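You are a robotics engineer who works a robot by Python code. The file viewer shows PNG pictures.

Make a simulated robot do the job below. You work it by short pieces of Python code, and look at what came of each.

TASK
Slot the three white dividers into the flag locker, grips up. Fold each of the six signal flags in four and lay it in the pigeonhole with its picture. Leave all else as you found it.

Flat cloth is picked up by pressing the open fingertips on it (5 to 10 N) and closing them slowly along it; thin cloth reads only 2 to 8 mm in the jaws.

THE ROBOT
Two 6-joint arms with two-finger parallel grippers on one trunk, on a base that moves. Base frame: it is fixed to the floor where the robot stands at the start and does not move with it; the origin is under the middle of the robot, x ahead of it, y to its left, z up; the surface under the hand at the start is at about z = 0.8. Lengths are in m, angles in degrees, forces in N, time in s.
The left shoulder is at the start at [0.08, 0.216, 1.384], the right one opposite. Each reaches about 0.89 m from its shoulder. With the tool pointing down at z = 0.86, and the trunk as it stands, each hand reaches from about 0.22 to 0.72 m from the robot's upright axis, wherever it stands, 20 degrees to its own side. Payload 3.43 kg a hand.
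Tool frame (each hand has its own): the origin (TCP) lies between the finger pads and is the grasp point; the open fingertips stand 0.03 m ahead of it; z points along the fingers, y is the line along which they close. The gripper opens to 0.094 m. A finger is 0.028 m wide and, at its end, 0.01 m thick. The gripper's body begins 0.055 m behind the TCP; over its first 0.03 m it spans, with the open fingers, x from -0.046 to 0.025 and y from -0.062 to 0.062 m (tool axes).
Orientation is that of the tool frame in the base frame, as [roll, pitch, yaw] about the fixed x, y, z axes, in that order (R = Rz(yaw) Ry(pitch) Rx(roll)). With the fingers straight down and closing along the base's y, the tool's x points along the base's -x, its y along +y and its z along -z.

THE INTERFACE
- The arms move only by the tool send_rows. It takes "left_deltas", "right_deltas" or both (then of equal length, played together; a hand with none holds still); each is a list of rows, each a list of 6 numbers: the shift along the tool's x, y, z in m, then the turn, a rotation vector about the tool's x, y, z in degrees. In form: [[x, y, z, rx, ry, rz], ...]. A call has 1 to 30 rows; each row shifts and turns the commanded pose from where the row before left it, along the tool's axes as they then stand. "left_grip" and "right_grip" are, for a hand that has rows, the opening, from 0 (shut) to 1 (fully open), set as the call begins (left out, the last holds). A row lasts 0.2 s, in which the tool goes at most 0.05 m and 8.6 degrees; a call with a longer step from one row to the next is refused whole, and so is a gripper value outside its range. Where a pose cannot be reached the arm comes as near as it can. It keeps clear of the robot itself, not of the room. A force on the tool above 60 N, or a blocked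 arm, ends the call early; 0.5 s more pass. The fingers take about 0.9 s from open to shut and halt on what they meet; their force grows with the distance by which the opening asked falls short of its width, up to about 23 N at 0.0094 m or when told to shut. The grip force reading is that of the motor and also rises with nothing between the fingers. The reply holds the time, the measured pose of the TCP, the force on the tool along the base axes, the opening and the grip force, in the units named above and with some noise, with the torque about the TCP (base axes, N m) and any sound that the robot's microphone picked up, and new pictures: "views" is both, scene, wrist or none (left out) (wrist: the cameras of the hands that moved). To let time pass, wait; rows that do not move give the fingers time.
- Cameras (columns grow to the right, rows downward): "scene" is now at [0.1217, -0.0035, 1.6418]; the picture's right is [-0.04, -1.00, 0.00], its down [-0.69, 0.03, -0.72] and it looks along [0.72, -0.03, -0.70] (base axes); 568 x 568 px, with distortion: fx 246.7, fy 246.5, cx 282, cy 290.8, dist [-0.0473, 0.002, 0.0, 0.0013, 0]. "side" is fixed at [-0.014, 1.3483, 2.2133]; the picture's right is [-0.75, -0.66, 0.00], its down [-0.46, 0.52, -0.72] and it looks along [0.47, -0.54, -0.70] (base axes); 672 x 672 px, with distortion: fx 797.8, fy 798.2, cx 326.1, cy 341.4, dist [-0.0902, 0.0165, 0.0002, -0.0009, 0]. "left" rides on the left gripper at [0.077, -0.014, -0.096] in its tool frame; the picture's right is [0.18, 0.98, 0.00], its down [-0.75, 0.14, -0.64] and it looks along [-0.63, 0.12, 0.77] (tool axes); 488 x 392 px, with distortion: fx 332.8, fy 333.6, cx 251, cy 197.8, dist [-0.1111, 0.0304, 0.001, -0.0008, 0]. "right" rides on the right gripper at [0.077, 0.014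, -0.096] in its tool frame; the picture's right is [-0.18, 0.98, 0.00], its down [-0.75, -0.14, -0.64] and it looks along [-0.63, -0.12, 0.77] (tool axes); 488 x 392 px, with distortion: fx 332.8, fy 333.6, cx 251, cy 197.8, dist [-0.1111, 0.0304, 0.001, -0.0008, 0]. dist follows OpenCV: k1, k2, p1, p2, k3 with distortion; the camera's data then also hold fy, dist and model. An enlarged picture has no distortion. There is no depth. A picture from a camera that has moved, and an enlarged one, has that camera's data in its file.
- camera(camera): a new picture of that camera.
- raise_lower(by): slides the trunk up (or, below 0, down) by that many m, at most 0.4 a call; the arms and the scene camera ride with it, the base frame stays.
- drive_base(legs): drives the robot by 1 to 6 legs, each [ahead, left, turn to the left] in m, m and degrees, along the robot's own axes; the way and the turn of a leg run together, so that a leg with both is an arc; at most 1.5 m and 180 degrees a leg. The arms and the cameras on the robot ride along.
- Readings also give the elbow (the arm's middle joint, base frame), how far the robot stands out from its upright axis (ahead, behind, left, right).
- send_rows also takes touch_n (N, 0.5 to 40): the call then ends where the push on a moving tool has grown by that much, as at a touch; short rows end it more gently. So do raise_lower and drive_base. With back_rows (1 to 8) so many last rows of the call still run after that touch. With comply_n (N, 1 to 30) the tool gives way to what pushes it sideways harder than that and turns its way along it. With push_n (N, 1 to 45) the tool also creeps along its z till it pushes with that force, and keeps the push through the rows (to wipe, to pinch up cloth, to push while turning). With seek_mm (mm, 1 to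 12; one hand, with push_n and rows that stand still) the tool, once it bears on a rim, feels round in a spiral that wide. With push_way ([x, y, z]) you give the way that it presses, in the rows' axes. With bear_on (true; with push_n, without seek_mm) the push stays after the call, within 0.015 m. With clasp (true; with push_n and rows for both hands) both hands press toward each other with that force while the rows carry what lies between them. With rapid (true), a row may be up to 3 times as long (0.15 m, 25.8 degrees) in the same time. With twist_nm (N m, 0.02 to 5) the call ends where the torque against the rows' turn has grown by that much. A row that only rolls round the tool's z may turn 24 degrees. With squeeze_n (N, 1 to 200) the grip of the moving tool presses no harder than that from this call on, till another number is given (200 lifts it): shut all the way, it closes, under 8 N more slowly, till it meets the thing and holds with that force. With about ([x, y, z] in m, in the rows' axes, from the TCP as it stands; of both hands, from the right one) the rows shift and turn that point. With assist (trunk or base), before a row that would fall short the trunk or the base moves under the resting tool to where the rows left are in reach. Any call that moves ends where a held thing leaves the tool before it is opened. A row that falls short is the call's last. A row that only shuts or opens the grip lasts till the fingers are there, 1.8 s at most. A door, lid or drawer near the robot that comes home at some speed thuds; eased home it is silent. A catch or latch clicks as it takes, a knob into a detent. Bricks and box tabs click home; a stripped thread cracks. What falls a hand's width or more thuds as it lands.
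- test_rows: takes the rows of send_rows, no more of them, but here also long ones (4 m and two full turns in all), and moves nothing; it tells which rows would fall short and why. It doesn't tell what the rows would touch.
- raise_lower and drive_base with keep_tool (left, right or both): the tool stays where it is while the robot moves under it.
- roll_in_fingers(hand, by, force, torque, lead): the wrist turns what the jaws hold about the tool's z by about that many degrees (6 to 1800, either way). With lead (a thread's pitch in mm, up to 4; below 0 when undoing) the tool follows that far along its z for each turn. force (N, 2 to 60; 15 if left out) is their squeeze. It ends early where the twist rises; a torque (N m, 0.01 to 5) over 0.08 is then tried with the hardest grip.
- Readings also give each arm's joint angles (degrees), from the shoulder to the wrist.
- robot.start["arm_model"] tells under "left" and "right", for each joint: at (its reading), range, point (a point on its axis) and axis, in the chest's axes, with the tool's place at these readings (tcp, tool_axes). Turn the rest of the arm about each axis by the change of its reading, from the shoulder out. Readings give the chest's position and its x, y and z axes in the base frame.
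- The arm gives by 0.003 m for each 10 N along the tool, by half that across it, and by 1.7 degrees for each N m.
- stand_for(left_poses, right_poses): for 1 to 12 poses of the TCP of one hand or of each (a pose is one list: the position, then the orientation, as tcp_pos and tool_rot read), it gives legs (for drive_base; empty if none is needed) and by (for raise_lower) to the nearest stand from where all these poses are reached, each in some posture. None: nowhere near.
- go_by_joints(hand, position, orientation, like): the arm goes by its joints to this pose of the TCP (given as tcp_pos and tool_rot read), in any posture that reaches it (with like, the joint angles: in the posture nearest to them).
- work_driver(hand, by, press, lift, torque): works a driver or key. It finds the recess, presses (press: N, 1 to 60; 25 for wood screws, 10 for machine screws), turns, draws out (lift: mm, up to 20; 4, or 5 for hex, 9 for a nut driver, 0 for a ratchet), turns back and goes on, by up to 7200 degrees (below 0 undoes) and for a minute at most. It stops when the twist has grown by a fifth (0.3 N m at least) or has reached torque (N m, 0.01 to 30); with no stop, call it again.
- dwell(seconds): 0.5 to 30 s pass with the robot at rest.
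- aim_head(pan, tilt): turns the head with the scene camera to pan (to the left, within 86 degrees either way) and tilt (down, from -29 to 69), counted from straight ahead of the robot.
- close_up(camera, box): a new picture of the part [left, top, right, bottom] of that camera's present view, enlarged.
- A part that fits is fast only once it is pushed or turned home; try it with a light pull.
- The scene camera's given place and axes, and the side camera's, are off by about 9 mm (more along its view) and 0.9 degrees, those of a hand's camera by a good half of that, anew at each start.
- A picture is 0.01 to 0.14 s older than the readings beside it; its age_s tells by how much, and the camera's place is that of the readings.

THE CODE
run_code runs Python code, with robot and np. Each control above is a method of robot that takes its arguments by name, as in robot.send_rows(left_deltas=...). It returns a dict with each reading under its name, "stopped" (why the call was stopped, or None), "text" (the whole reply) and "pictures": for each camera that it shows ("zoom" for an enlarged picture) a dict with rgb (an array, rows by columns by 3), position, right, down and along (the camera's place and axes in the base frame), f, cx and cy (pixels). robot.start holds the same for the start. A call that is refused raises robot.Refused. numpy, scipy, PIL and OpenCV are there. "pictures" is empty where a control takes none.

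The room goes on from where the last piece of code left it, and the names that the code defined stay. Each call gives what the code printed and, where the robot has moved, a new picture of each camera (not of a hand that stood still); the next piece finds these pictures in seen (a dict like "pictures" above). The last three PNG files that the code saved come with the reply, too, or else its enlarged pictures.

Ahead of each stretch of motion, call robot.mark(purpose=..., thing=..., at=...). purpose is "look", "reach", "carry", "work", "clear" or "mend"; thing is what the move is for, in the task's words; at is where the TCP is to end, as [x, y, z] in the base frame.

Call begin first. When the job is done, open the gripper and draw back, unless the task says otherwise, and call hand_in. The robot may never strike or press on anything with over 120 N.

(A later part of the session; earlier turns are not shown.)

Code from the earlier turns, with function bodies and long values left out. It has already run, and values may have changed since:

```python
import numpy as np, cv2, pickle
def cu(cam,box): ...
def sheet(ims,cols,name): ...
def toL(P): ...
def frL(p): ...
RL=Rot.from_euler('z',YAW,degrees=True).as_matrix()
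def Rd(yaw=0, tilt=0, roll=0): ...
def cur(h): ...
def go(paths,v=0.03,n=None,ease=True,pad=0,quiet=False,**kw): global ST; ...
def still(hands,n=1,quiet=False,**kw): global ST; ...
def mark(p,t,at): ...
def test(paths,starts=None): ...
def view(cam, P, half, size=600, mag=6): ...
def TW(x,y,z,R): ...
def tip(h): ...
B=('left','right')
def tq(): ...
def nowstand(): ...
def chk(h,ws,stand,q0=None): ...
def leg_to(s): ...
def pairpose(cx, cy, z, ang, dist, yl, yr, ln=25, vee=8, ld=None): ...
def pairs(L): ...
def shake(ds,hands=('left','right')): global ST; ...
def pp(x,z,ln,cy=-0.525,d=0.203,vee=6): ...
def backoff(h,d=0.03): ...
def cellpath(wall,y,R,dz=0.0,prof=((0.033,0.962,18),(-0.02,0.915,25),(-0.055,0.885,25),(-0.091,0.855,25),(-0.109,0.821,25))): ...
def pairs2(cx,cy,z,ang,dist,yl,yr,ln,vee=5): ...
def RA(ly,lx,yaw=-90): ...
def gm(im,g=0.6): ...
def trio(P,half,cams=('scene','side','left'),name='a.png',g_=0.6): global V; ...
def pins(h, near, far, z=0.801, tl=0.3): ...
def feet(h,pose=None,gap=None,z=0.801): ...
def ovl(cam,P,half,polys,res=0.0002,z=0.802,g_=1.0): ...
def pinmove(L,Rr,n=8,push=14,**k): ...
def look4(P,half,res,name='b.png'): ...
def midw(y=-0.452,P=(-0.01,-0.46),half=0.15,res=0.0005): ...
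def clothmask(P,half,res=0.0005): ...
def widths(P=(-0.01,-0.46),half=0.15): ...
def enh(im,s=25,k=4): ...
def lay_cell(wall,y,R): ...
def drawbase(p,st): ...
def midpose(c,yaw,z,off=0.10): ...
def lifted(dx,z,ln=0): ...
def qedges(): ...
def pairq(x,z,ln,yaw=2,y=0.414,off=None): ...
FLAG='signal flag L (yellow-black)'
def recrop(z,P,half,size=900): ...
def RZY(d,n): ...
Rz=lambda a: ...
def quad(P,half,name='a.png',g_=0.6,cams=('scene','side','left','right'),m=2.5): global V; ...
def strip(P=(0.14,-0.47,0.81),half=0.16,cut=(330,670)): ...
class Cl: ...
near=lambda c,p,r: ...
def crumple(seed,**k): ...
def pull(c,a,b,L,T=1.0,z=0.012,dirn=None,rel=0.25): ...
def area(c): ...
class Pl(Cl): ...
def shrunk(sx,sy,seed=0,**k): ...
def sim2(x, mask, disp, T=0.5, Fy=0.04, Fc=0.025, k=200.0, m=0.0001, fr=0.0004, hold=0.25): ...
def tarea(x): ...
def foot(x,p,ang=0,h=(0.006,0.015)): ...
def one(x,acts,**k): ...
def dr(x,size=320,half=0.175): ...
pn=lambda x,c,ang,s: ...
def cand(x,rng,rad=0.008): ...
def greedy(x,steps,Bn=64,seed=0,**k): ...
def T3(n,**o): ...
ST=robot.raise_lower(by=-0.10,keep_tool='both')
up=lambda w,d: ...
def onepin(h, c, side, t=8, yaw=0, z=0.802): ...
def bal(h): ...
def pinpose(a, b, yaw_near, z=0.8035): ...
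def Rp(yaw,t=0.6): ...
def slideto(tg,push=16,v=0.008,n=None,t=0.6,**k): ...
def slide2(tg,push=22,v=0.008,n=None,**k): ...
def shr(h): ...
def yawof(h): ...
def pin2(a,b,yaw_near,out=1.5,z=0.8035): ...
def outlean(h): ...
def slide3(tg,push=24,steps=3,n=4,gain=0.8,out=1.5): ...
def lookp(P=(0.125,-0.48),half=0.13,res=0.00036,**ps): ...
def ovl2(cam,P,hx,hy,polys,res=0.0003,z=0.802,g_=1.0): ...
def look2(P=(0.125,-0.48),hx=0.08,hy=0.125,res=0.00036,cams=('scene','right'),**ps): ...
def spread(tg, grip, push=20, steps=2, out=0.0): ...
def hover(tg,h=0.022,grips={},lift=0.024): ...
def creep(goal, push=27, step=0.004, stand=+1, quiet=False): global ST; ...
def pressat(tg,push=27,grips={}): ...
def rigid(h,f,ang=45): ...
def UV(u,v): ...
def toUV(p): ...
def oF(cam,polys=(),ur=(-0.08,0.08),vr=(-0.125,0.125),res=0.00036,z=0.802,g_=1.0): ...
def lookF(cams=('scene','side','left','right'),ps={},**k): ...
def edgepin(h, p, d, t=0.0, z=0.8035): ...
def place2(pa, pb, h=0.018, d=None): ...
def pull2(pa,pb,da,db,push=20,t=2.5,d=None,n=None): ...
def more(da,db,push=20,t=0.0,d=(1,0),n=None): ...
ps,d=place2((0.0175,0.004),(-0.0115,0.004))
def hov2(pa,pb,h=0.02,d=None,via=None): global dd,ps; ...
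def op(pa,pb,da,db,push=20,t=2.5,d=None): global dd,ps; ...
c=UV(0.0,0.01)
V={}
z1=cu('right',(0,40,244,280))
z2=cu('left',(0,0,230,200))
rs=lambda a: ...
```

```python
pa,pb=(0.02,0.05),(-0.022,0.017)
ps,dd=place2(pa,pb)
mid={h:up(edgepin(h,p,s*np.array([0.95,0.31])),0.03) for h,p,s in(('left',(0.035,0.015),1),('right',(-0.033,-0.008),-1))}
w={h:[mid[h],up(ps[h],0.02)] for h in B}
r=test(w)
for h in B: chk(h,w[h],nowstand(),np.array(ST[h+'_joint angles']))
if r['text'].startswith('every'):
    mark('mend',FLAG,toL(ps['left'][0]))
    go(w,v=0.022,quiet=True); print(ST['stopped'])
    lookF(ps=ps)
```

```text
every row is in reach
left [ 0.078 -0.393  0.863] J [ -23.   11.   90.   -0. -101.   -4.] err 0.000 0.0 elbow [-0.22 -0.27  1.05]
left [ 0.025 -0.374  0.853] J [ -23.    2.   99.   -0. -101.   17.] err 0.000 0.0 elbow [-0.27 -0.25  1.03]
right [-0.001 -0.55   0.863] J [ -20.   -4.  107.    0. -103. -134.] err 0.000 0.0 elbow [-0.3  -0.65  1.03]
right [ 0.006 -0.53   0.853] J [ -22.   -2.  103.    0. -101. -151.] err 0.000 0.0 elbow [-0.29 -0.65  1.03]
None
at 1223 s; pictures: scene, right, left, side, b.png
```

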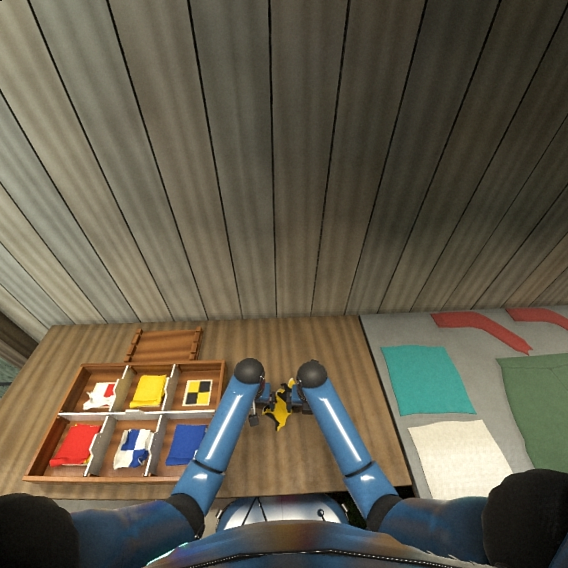

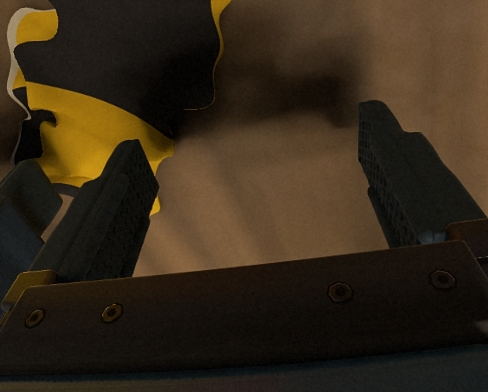

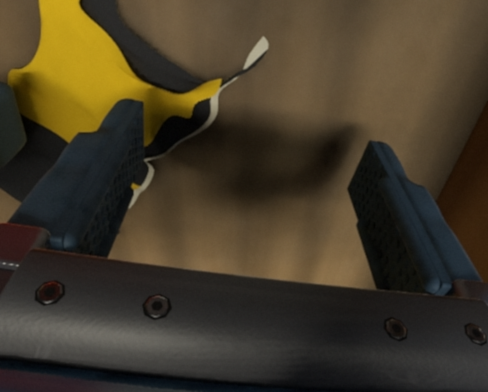

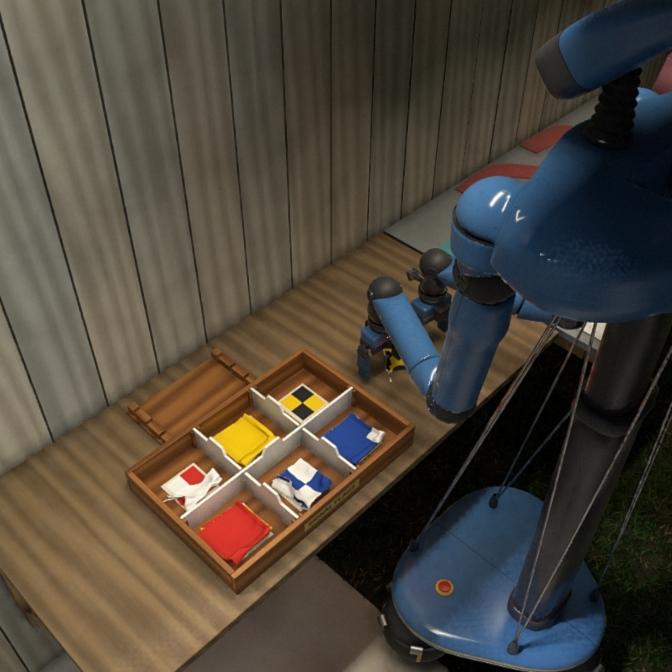

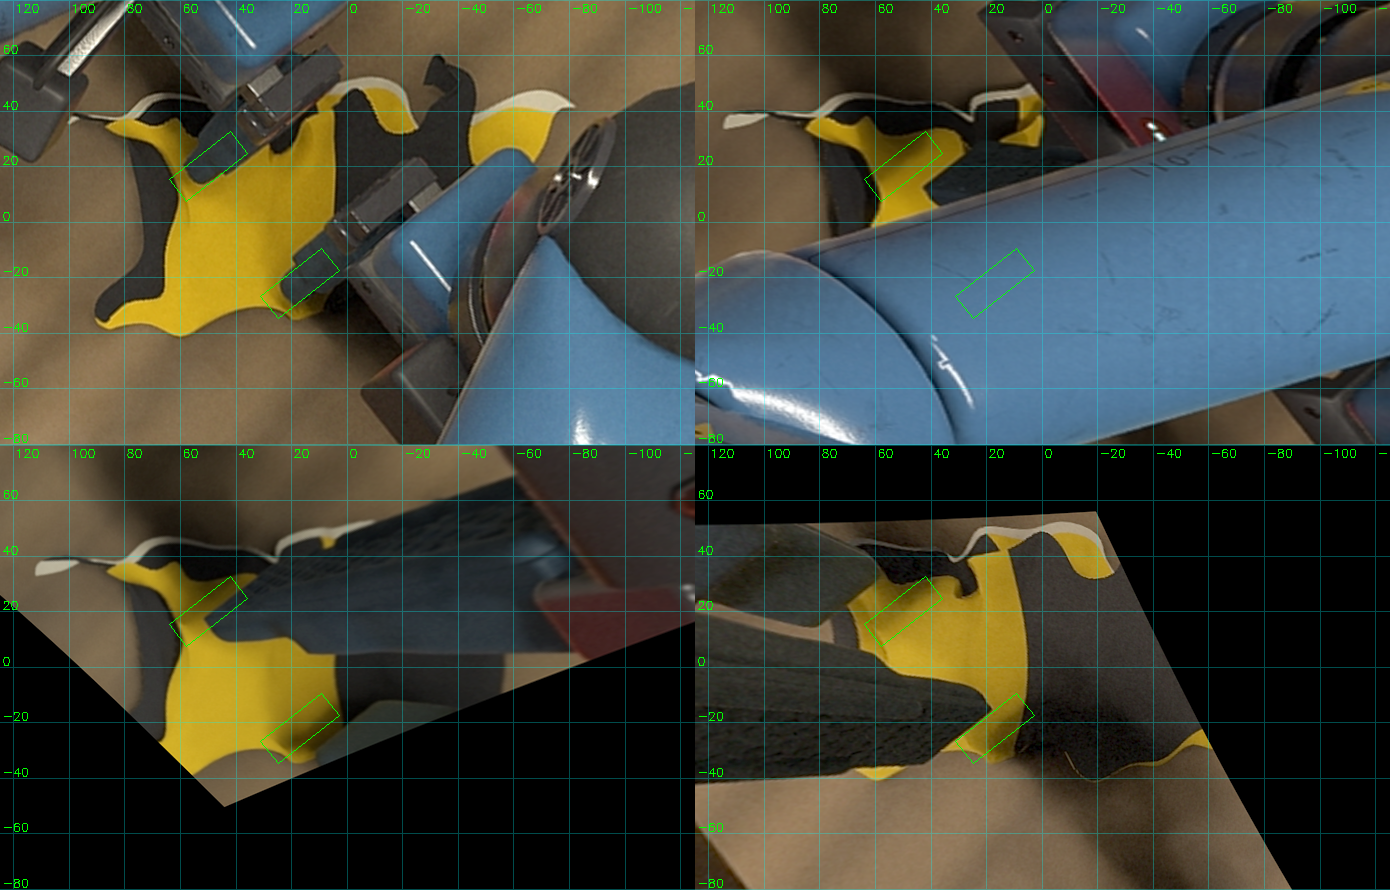

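```python
op(pa,pb,0.022,0.022)
lookF()
```

```text
left F [ -0.7 -10.7  16.2] load share to the far/left finger -1.06 tilt -0.30 tip [ 0.0283 -0.3583  0.8007] gap 0.094
right F [ 0.4 12.4 18. ] load share to the far/left finger 0.77 tilt 0.40 tip [ 0.0056 -0.5458  0.8008] gap 0.094
pins [array([0.0333, 0.0587]), array([-0.0334,  0.0064])] None
at 1226 s; pictures: scene, right, left, side, b.png
```

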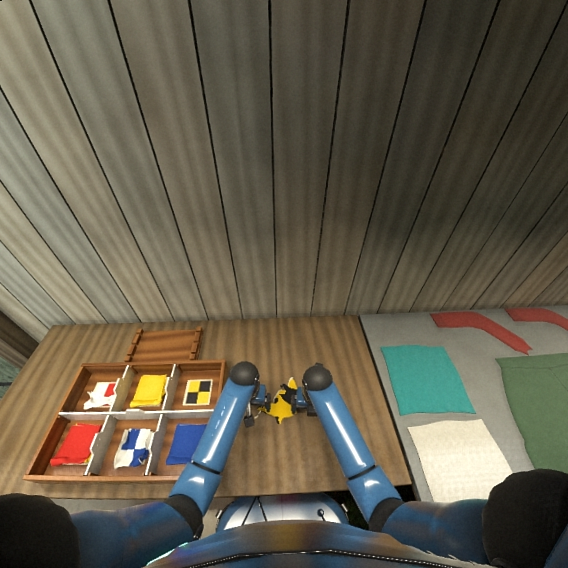

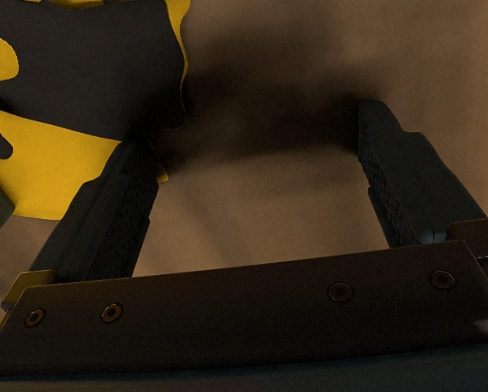

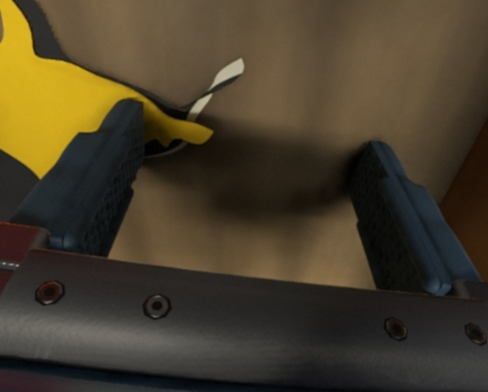

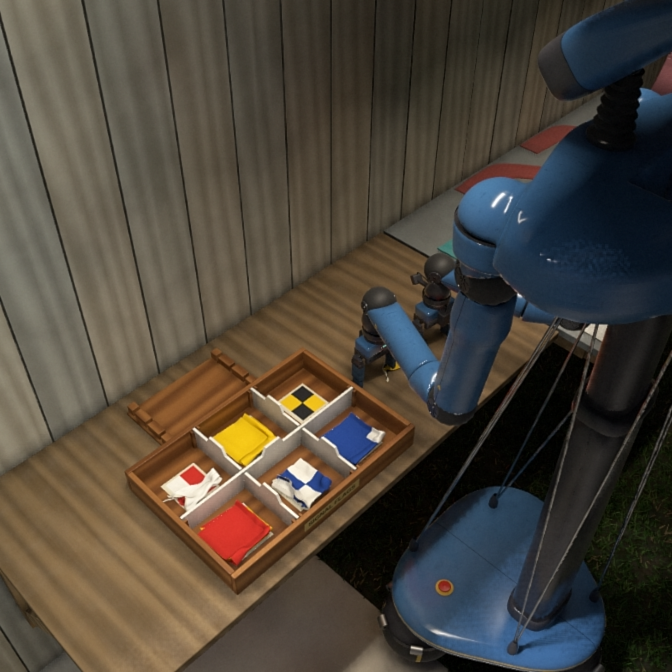

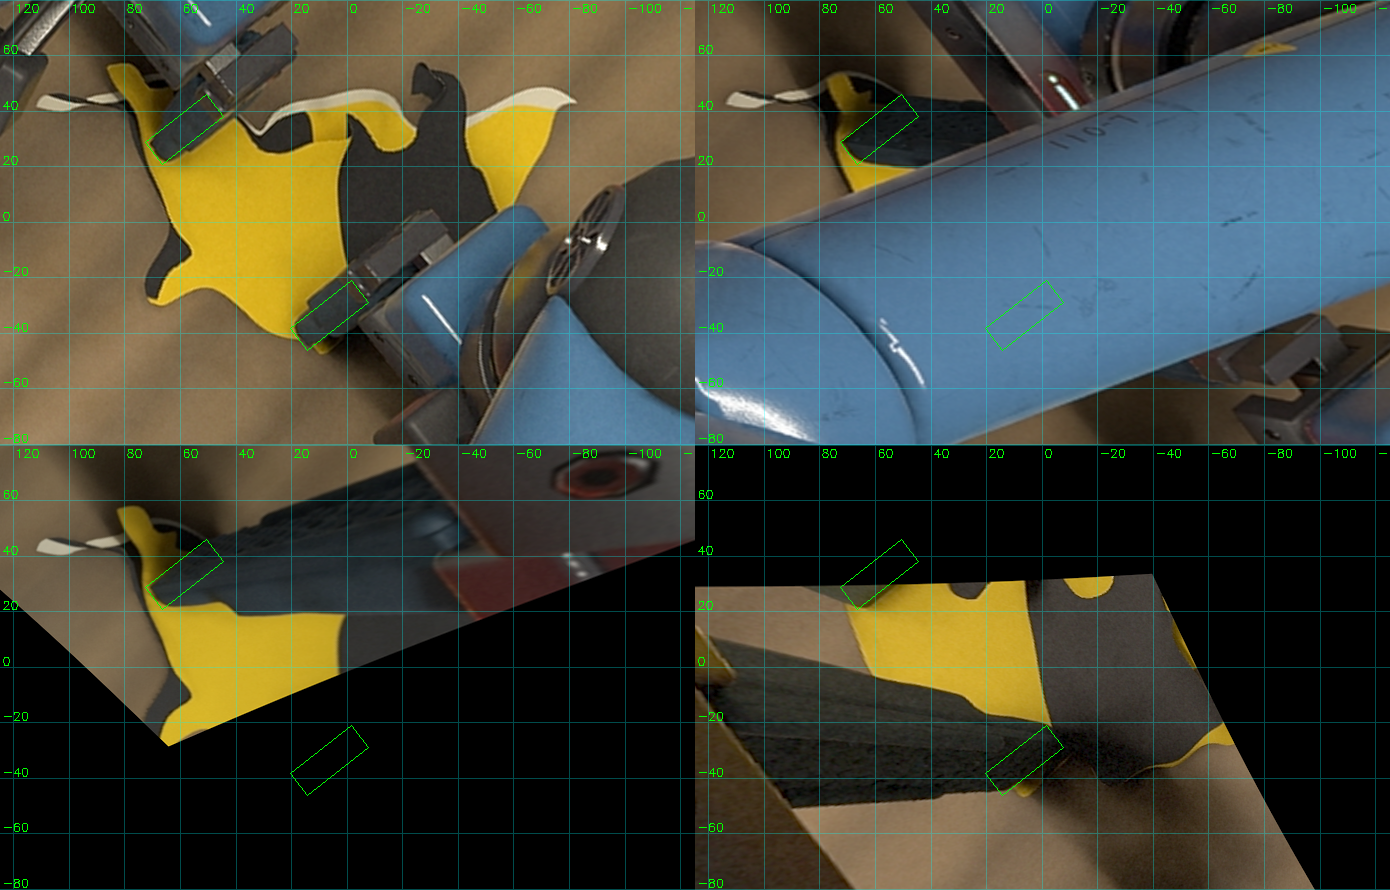

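```python
mark('mend',FLAG,toL(cur('left')[0])+np.array([0,0,0.04]))
go({k:[(cur(k)[0]+np.array([0,0,0.026]),cur(k)[1]),(cur(k)[0]+np.array([0,0,0.04])+RL@np.array([0,s*0.012,0]),cur(k)[1])] for k,s in(('left',0),('right',-1))},v=0.018,quiet=True)
lookF()
```

```text
at 1228 s; pictures: scene, right, left, side, b.png
```

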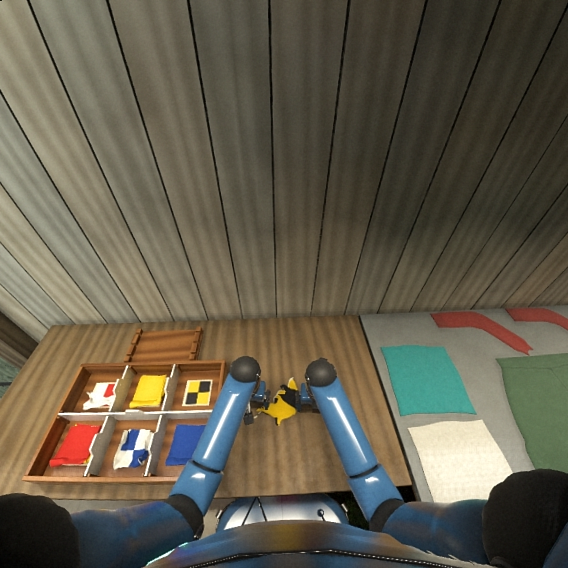

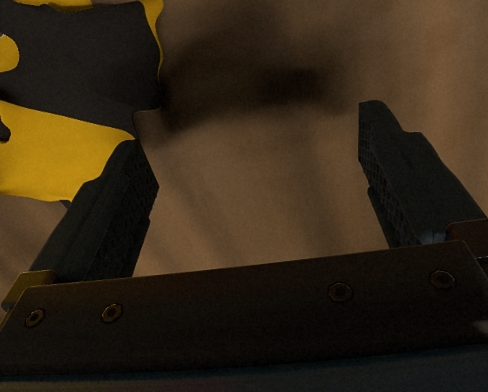

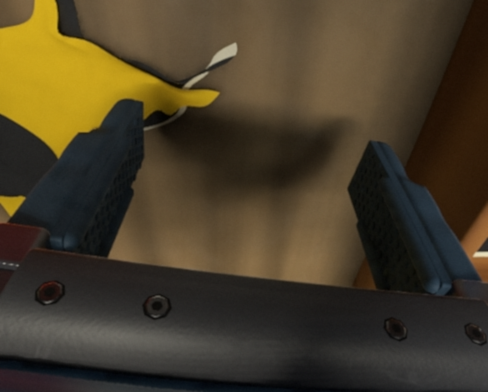

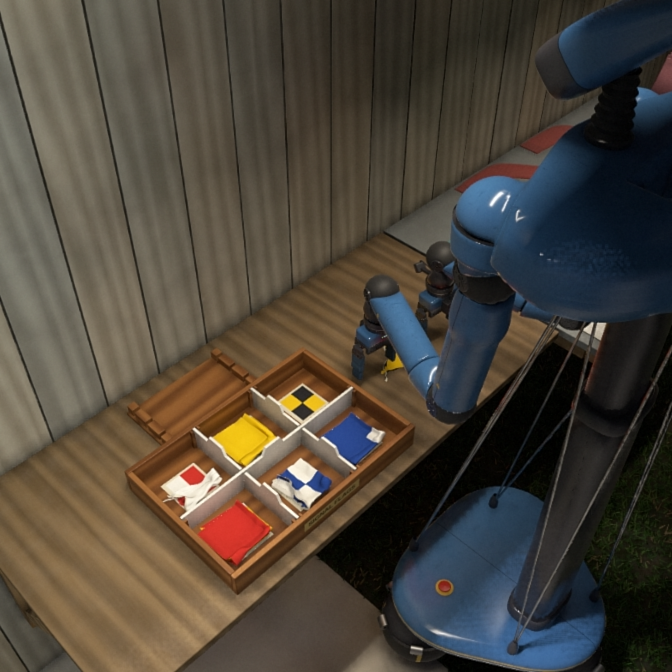

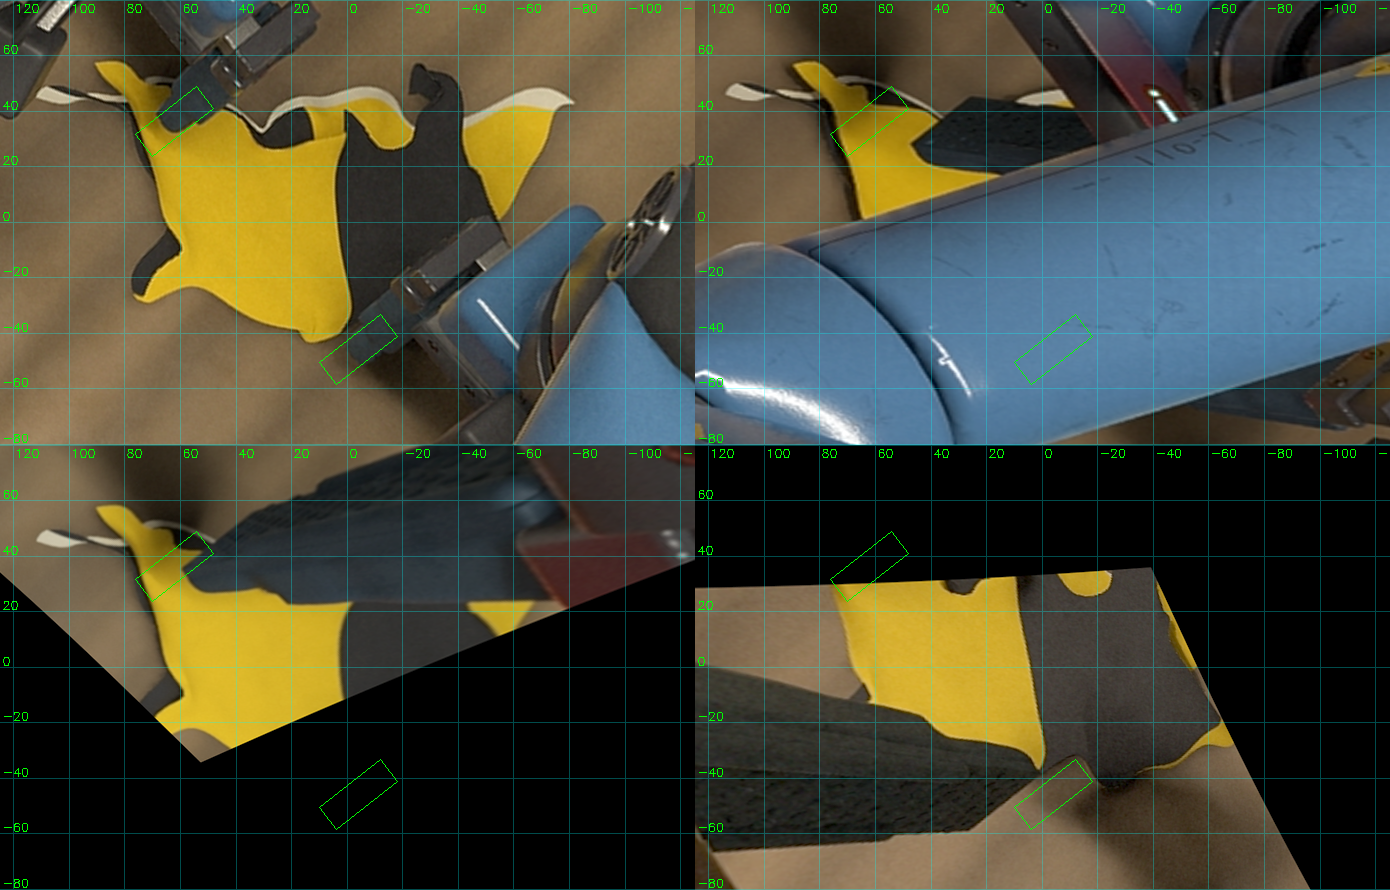

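```python
def ymask(im):
    f=im.astype(float); return (f[...,0]>130)&(f[...,2]<0.45*f[...,0])&(f[...,1]>0.65*f[...,0])
a1=oF('scene',res=0.00025); ST=robot.dwell(seconds=20); a2=oF('scene',res=0.00025)
for a in(a1,a2): m=ymask(a); m[:,540:]=0; print(m.sum()*0.025**2)
sheet([a1,a2],2,'b.png')
```

```text
45.657500000000006
45.68625000000001
at 1248 s; pictures: scene, side, b.png
```

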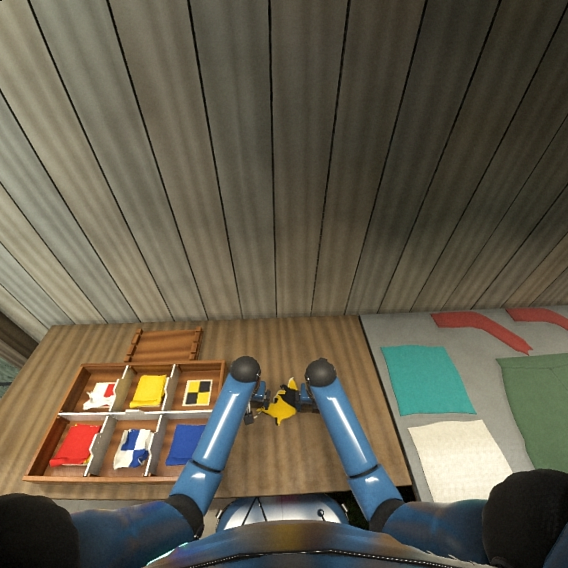

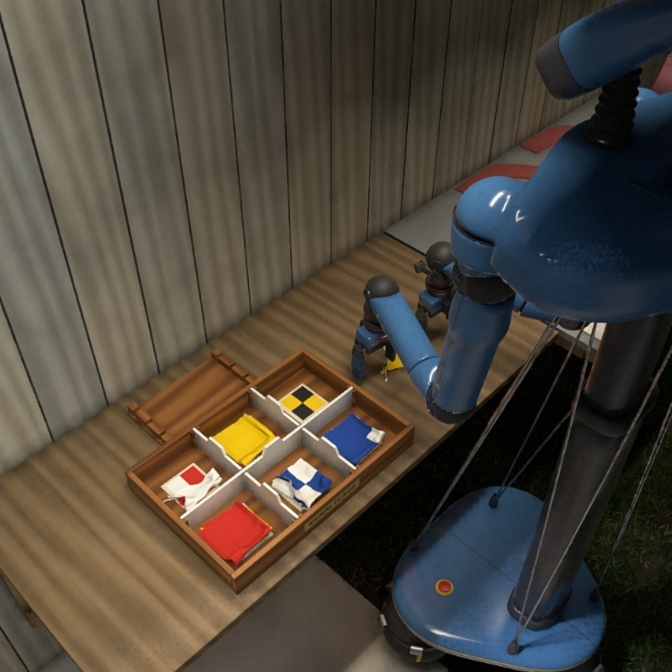

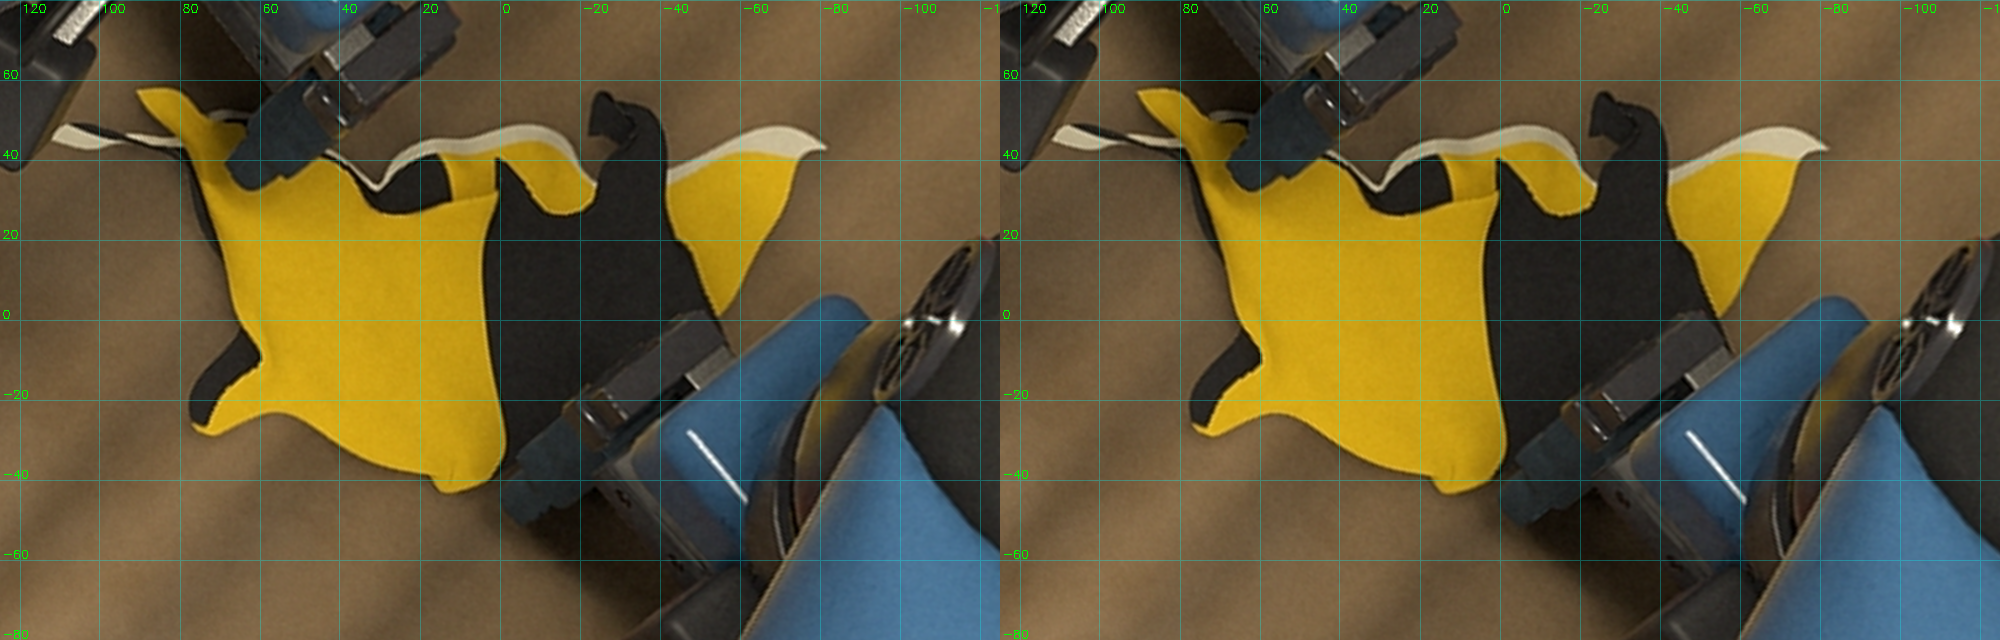

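```python
def pinF(h,a,b,out=1.0):
    w,g,y=pin2(UV(*a),UV(*b),-45 if h=='left' else 135,out); return w,g,y
pl,gl,yl=pinF('left',(-0.016,0.062),(0.032,0.069)); pr,gr,yr=pinF('right',(-0.024,-0.048),(0.022,-0.04)); print(gl,yl,gr,yr)
for h in B: print(h,toUV(tip(h)),yawof(h))
def PF(u,v,yaw,z): return TW(*UV(u,v),z,Rd(yaw))
w={'left':[PF(0.045,0.088,-22,0.835),PF(0.015,0.08,-36,0.83),up(pl,0.02)],'right':[PF(-0.05,-0.05,160,0.835),PF(-0.015,-0.058,146,0.83),up(pr,0.02)]}
r=test(w)
for h in B: chk(h,w[h],nowstand(),np.array(ST[h+'_joint angles']))
if r['text'].startswith('every'):
    mark('mend',FLAG,toL(pl[0]))
    go({h:w[h][:2] for h in B},v=0.022,left_grip=gl,right_grip=gr,quiet=True)
    go({h:w[h][2:] for h in B},v=0.012,quiet=True); print(ST['stopped'])
    lookF(ps={'left':pl,'right':pr})
```

```text
0.40965671640999585 -36.70285503016312 0.3903241502097343 144.8658069430844
left [0.077  0.0941] -6.6716688122971135
right [-0.0865 -0.036 ] -186.78843371972368
every row is in reach
left [ 0.01  -0.381  0.865] J [ -25.    0.  103.    0. -103.    4.] err 0.000 0.0 elbow [-0.28 -0.24  1.03]
left [-0.006 -0.408  0.86 ] J [ -30.   -0.  103.    0. -102.   -5.] err 0.000 0.0 elbow [-0.28 -0.25  1.03]
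left [-0.    -0.423  0.853] J [ -32.    2.   99.   -0. -102.   -4.] err 0.000 0.0 elbow [-0.27 -0.26  1.04]
right [ 0.04  -0.546  0.865] J [ -18.    3.  100.    0. -103. -142.] err 0.000 0.0 elbow [-0.26 -0.64  1.04]
right [ 0.07  -0.527  0.86 ] J [ -19.    8.   93.    0. -101. -127.] err 0.000 0.0 elbow [-0.23 -0.63  1.04]
right [ 0.07  -0.507  0.853] J [ -22.    9.   91.   -1.  -99. -123.] err 0.000 0.0 elbow [-0.23 -0.62  1.04]
None
at 1251 s; pictures: scene, right, left, side, b.png
```

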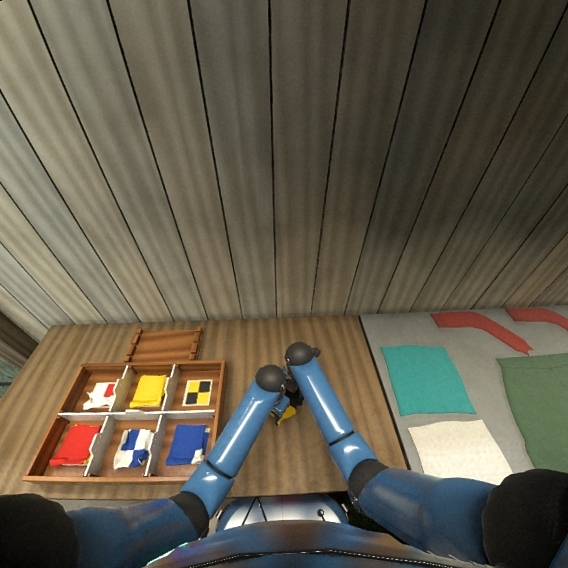

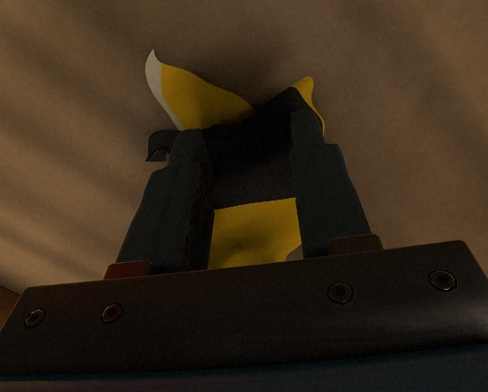

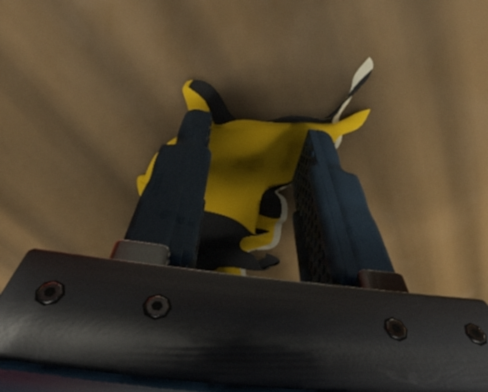

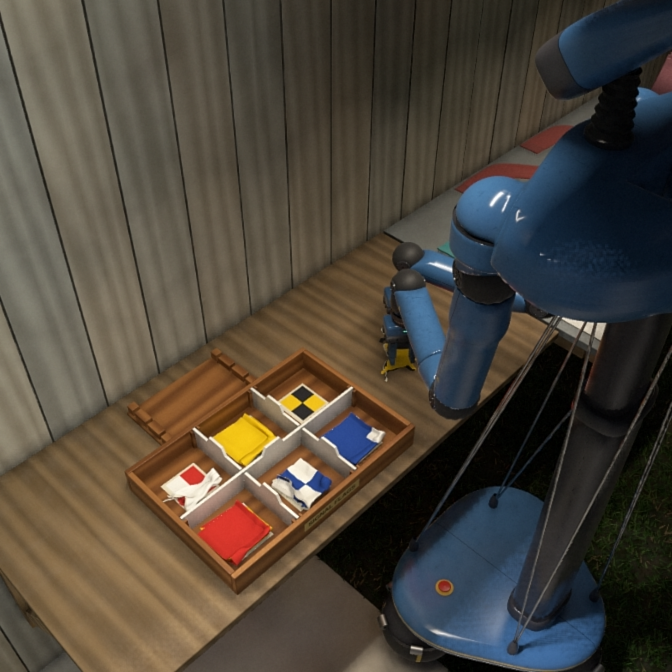

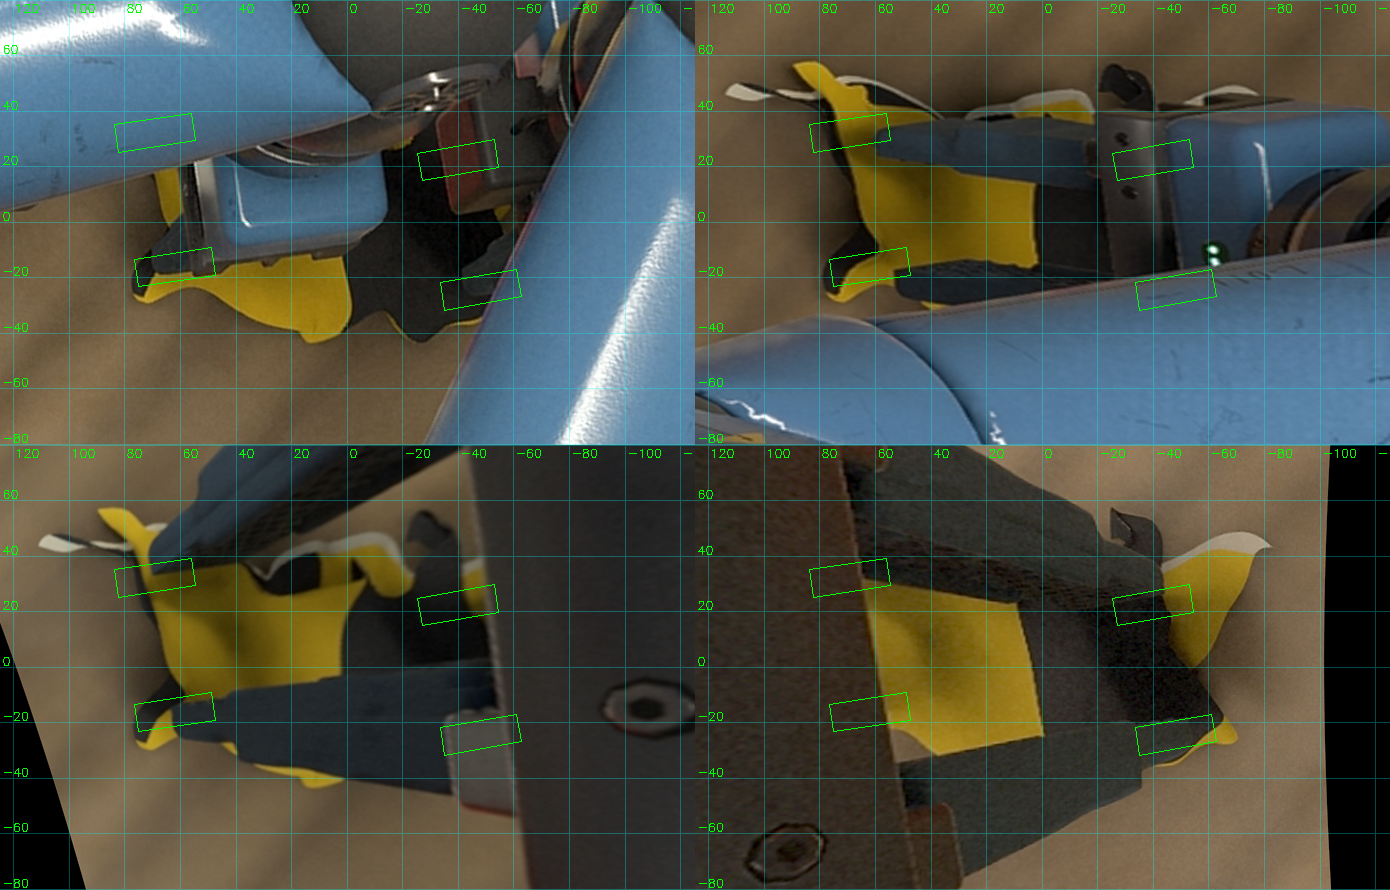

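```python
mark('mend',FLAG,toL(pl[0]))
go({'left':[pl],'right':[pr]},v=0.012,quiet=True)
still(B,4,push_n=22,quiet=True); bal('left'); bal('right')
slide3({'left':(*UV(0.005,0.096),-43,0.6),'right':(*UV(0.002,-0.078),137,0.6)},push=22,steps=3,n=4,out=1.0,gain=0.4)
lookF()
```

```text
left F [ 1.6  2.1 22.7] load share to the far/left finger -0.24 tilt -0.00 tip [-0.0007 -0.423   0.801 ] gap 0.039
right F [-0.1 -1.4 22.6] load share to the far/left finger -0.68 tilt 0.10 tip [ 0.0703 -0.507   0.8014] gap 0.0366
left F [ 5.3 -5.2 21.2] load share to the far/left finger 0.36 tilt -0.00 tip [-0.0062 -0.419   0.801 ] gap 0.0434
   out 0.2
right F [-5.   4.6 19.7] load share to the far/left finger -0.32 tilt -0.10 tip [ 0.0777 -0.5121  0.8013] gap 0.042
   out 0.4
left F [ 7.7 -7.2 20.8] load share to the far/left finger 0.20 tilt 0.00 tip [-0.0159 -0.411   0.8011] gap 0.0496
   out 0.9
right F [-5.6  3.6 20.4] load share to the far/left finger 0.51 tilt -0.10 tip [ 0.0873 -0.5212  0.8013] gap 0.0484
   out 1.0
left F [10.3 -8.2 20.2] load share to the far/left finger -0.16 tilt -0.00 tip [-0.0227 -0.4048  0.801 ] gap 0.055
   out 0.5
right F [-7.1  8.8 21.7] load share to the far/left finger -0.23 tilt -0.00 tip [ 0.0952 -0.5279  0.8013] gap 0.055
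   out 0.5
at 1258 s; pictures: scene, right, left, side, b.png
```

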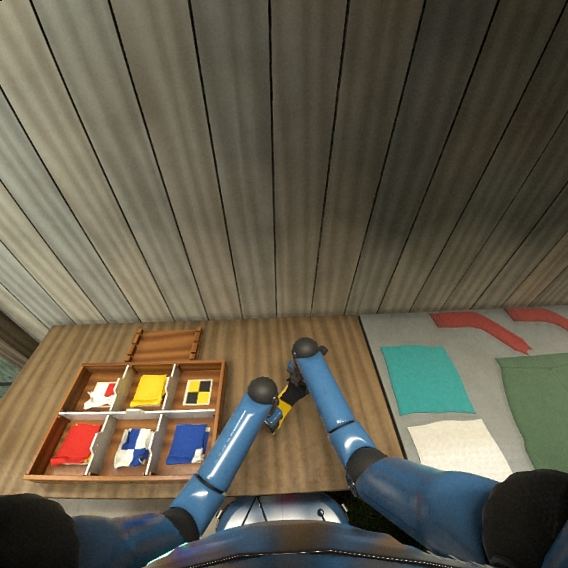

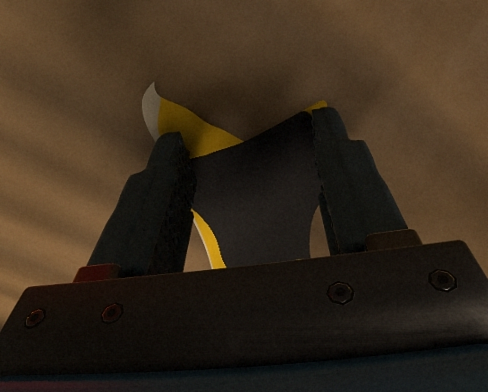

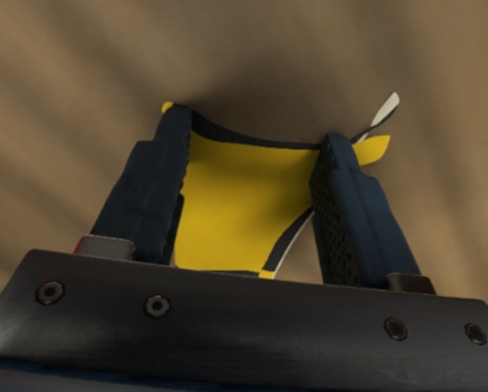

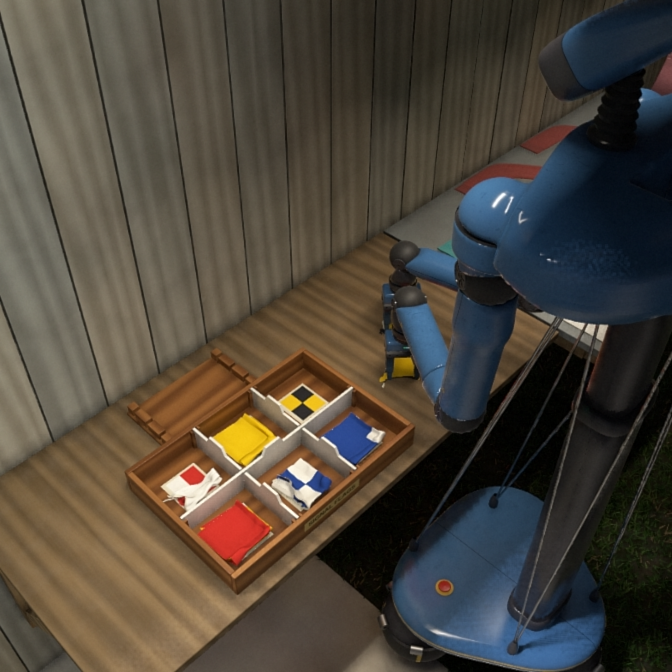

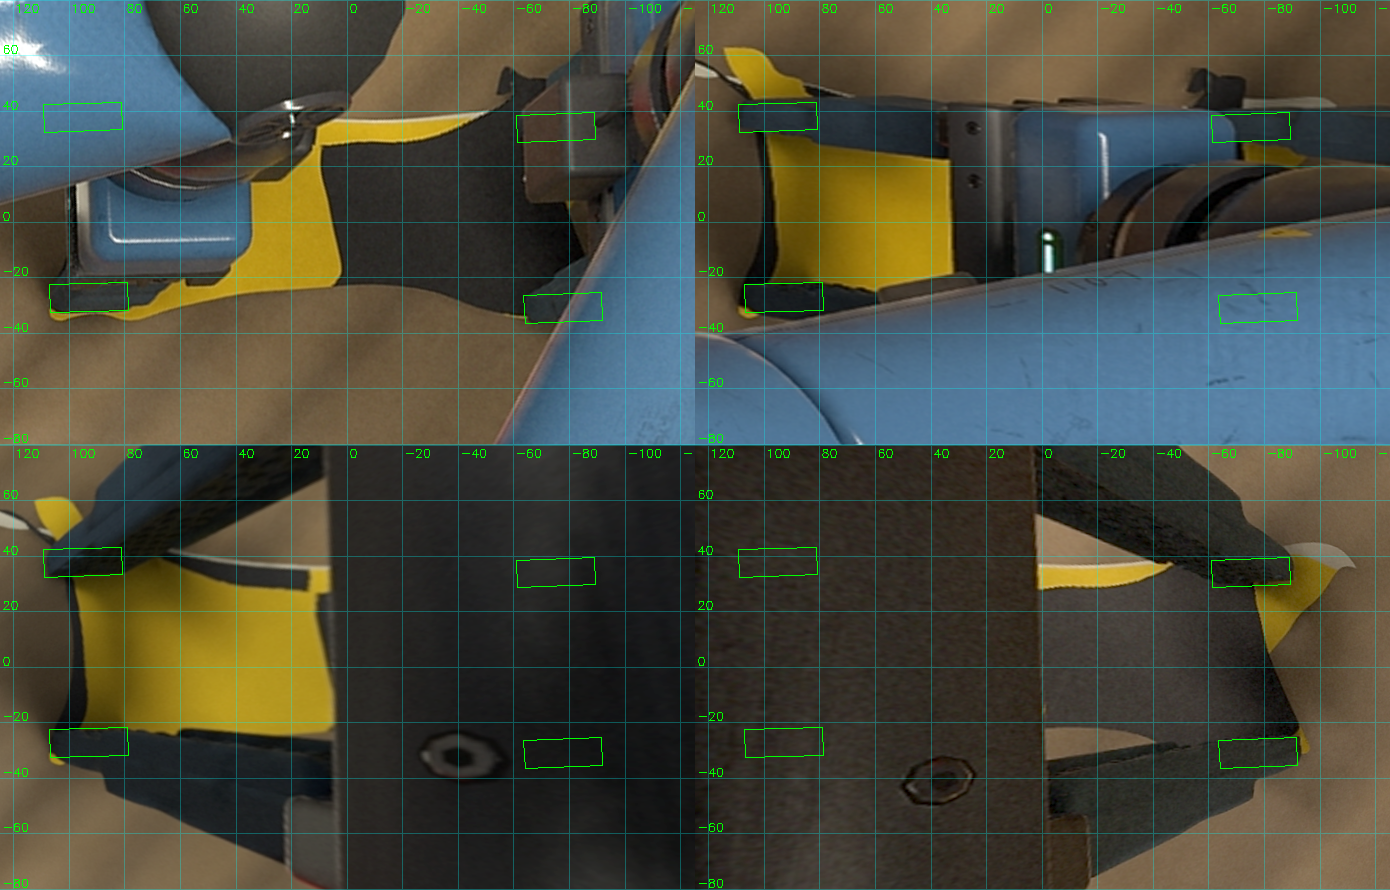

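```python
slide3({'left':(*UV(0.005,0.105),-45,0.78),'right':(*UV(0.003,-0.088),135,0.78)},push=22,steps=2,n=3,out=1.0,gain=0.4)
lookF(vr=(-0.125,0.135))
```

```text
left F [12.6 -9.4 19.2] load share to the far/left finger -0.19 tilt -0.00 tip [-0.0263 -0.4013  0.801 ] gap 0.0624
   out 0.6
right F [-9.7  9.5 23.3] load share to the far/left finger -0.07 tilt 0.10 tip [ 0.0997 -0.5311  0.8013] gap 0.0626
   out 0.9
left F [ 8.8 -7.6 19.9] load share to the far/left finger -0.11 tilt 0.00 tip [-0.0308 -0.3966  0.8011] gap 0.072
   out 1.3
right F [-7.3  9.  18.9] load share to the far/left finger 0.24 tilt 0.90 tip [ 0.1037 -0.5352  0.8008] gap 0.0732
   out 0.9
at 1260 s; pictures: scene, right, left, side, b.png
```

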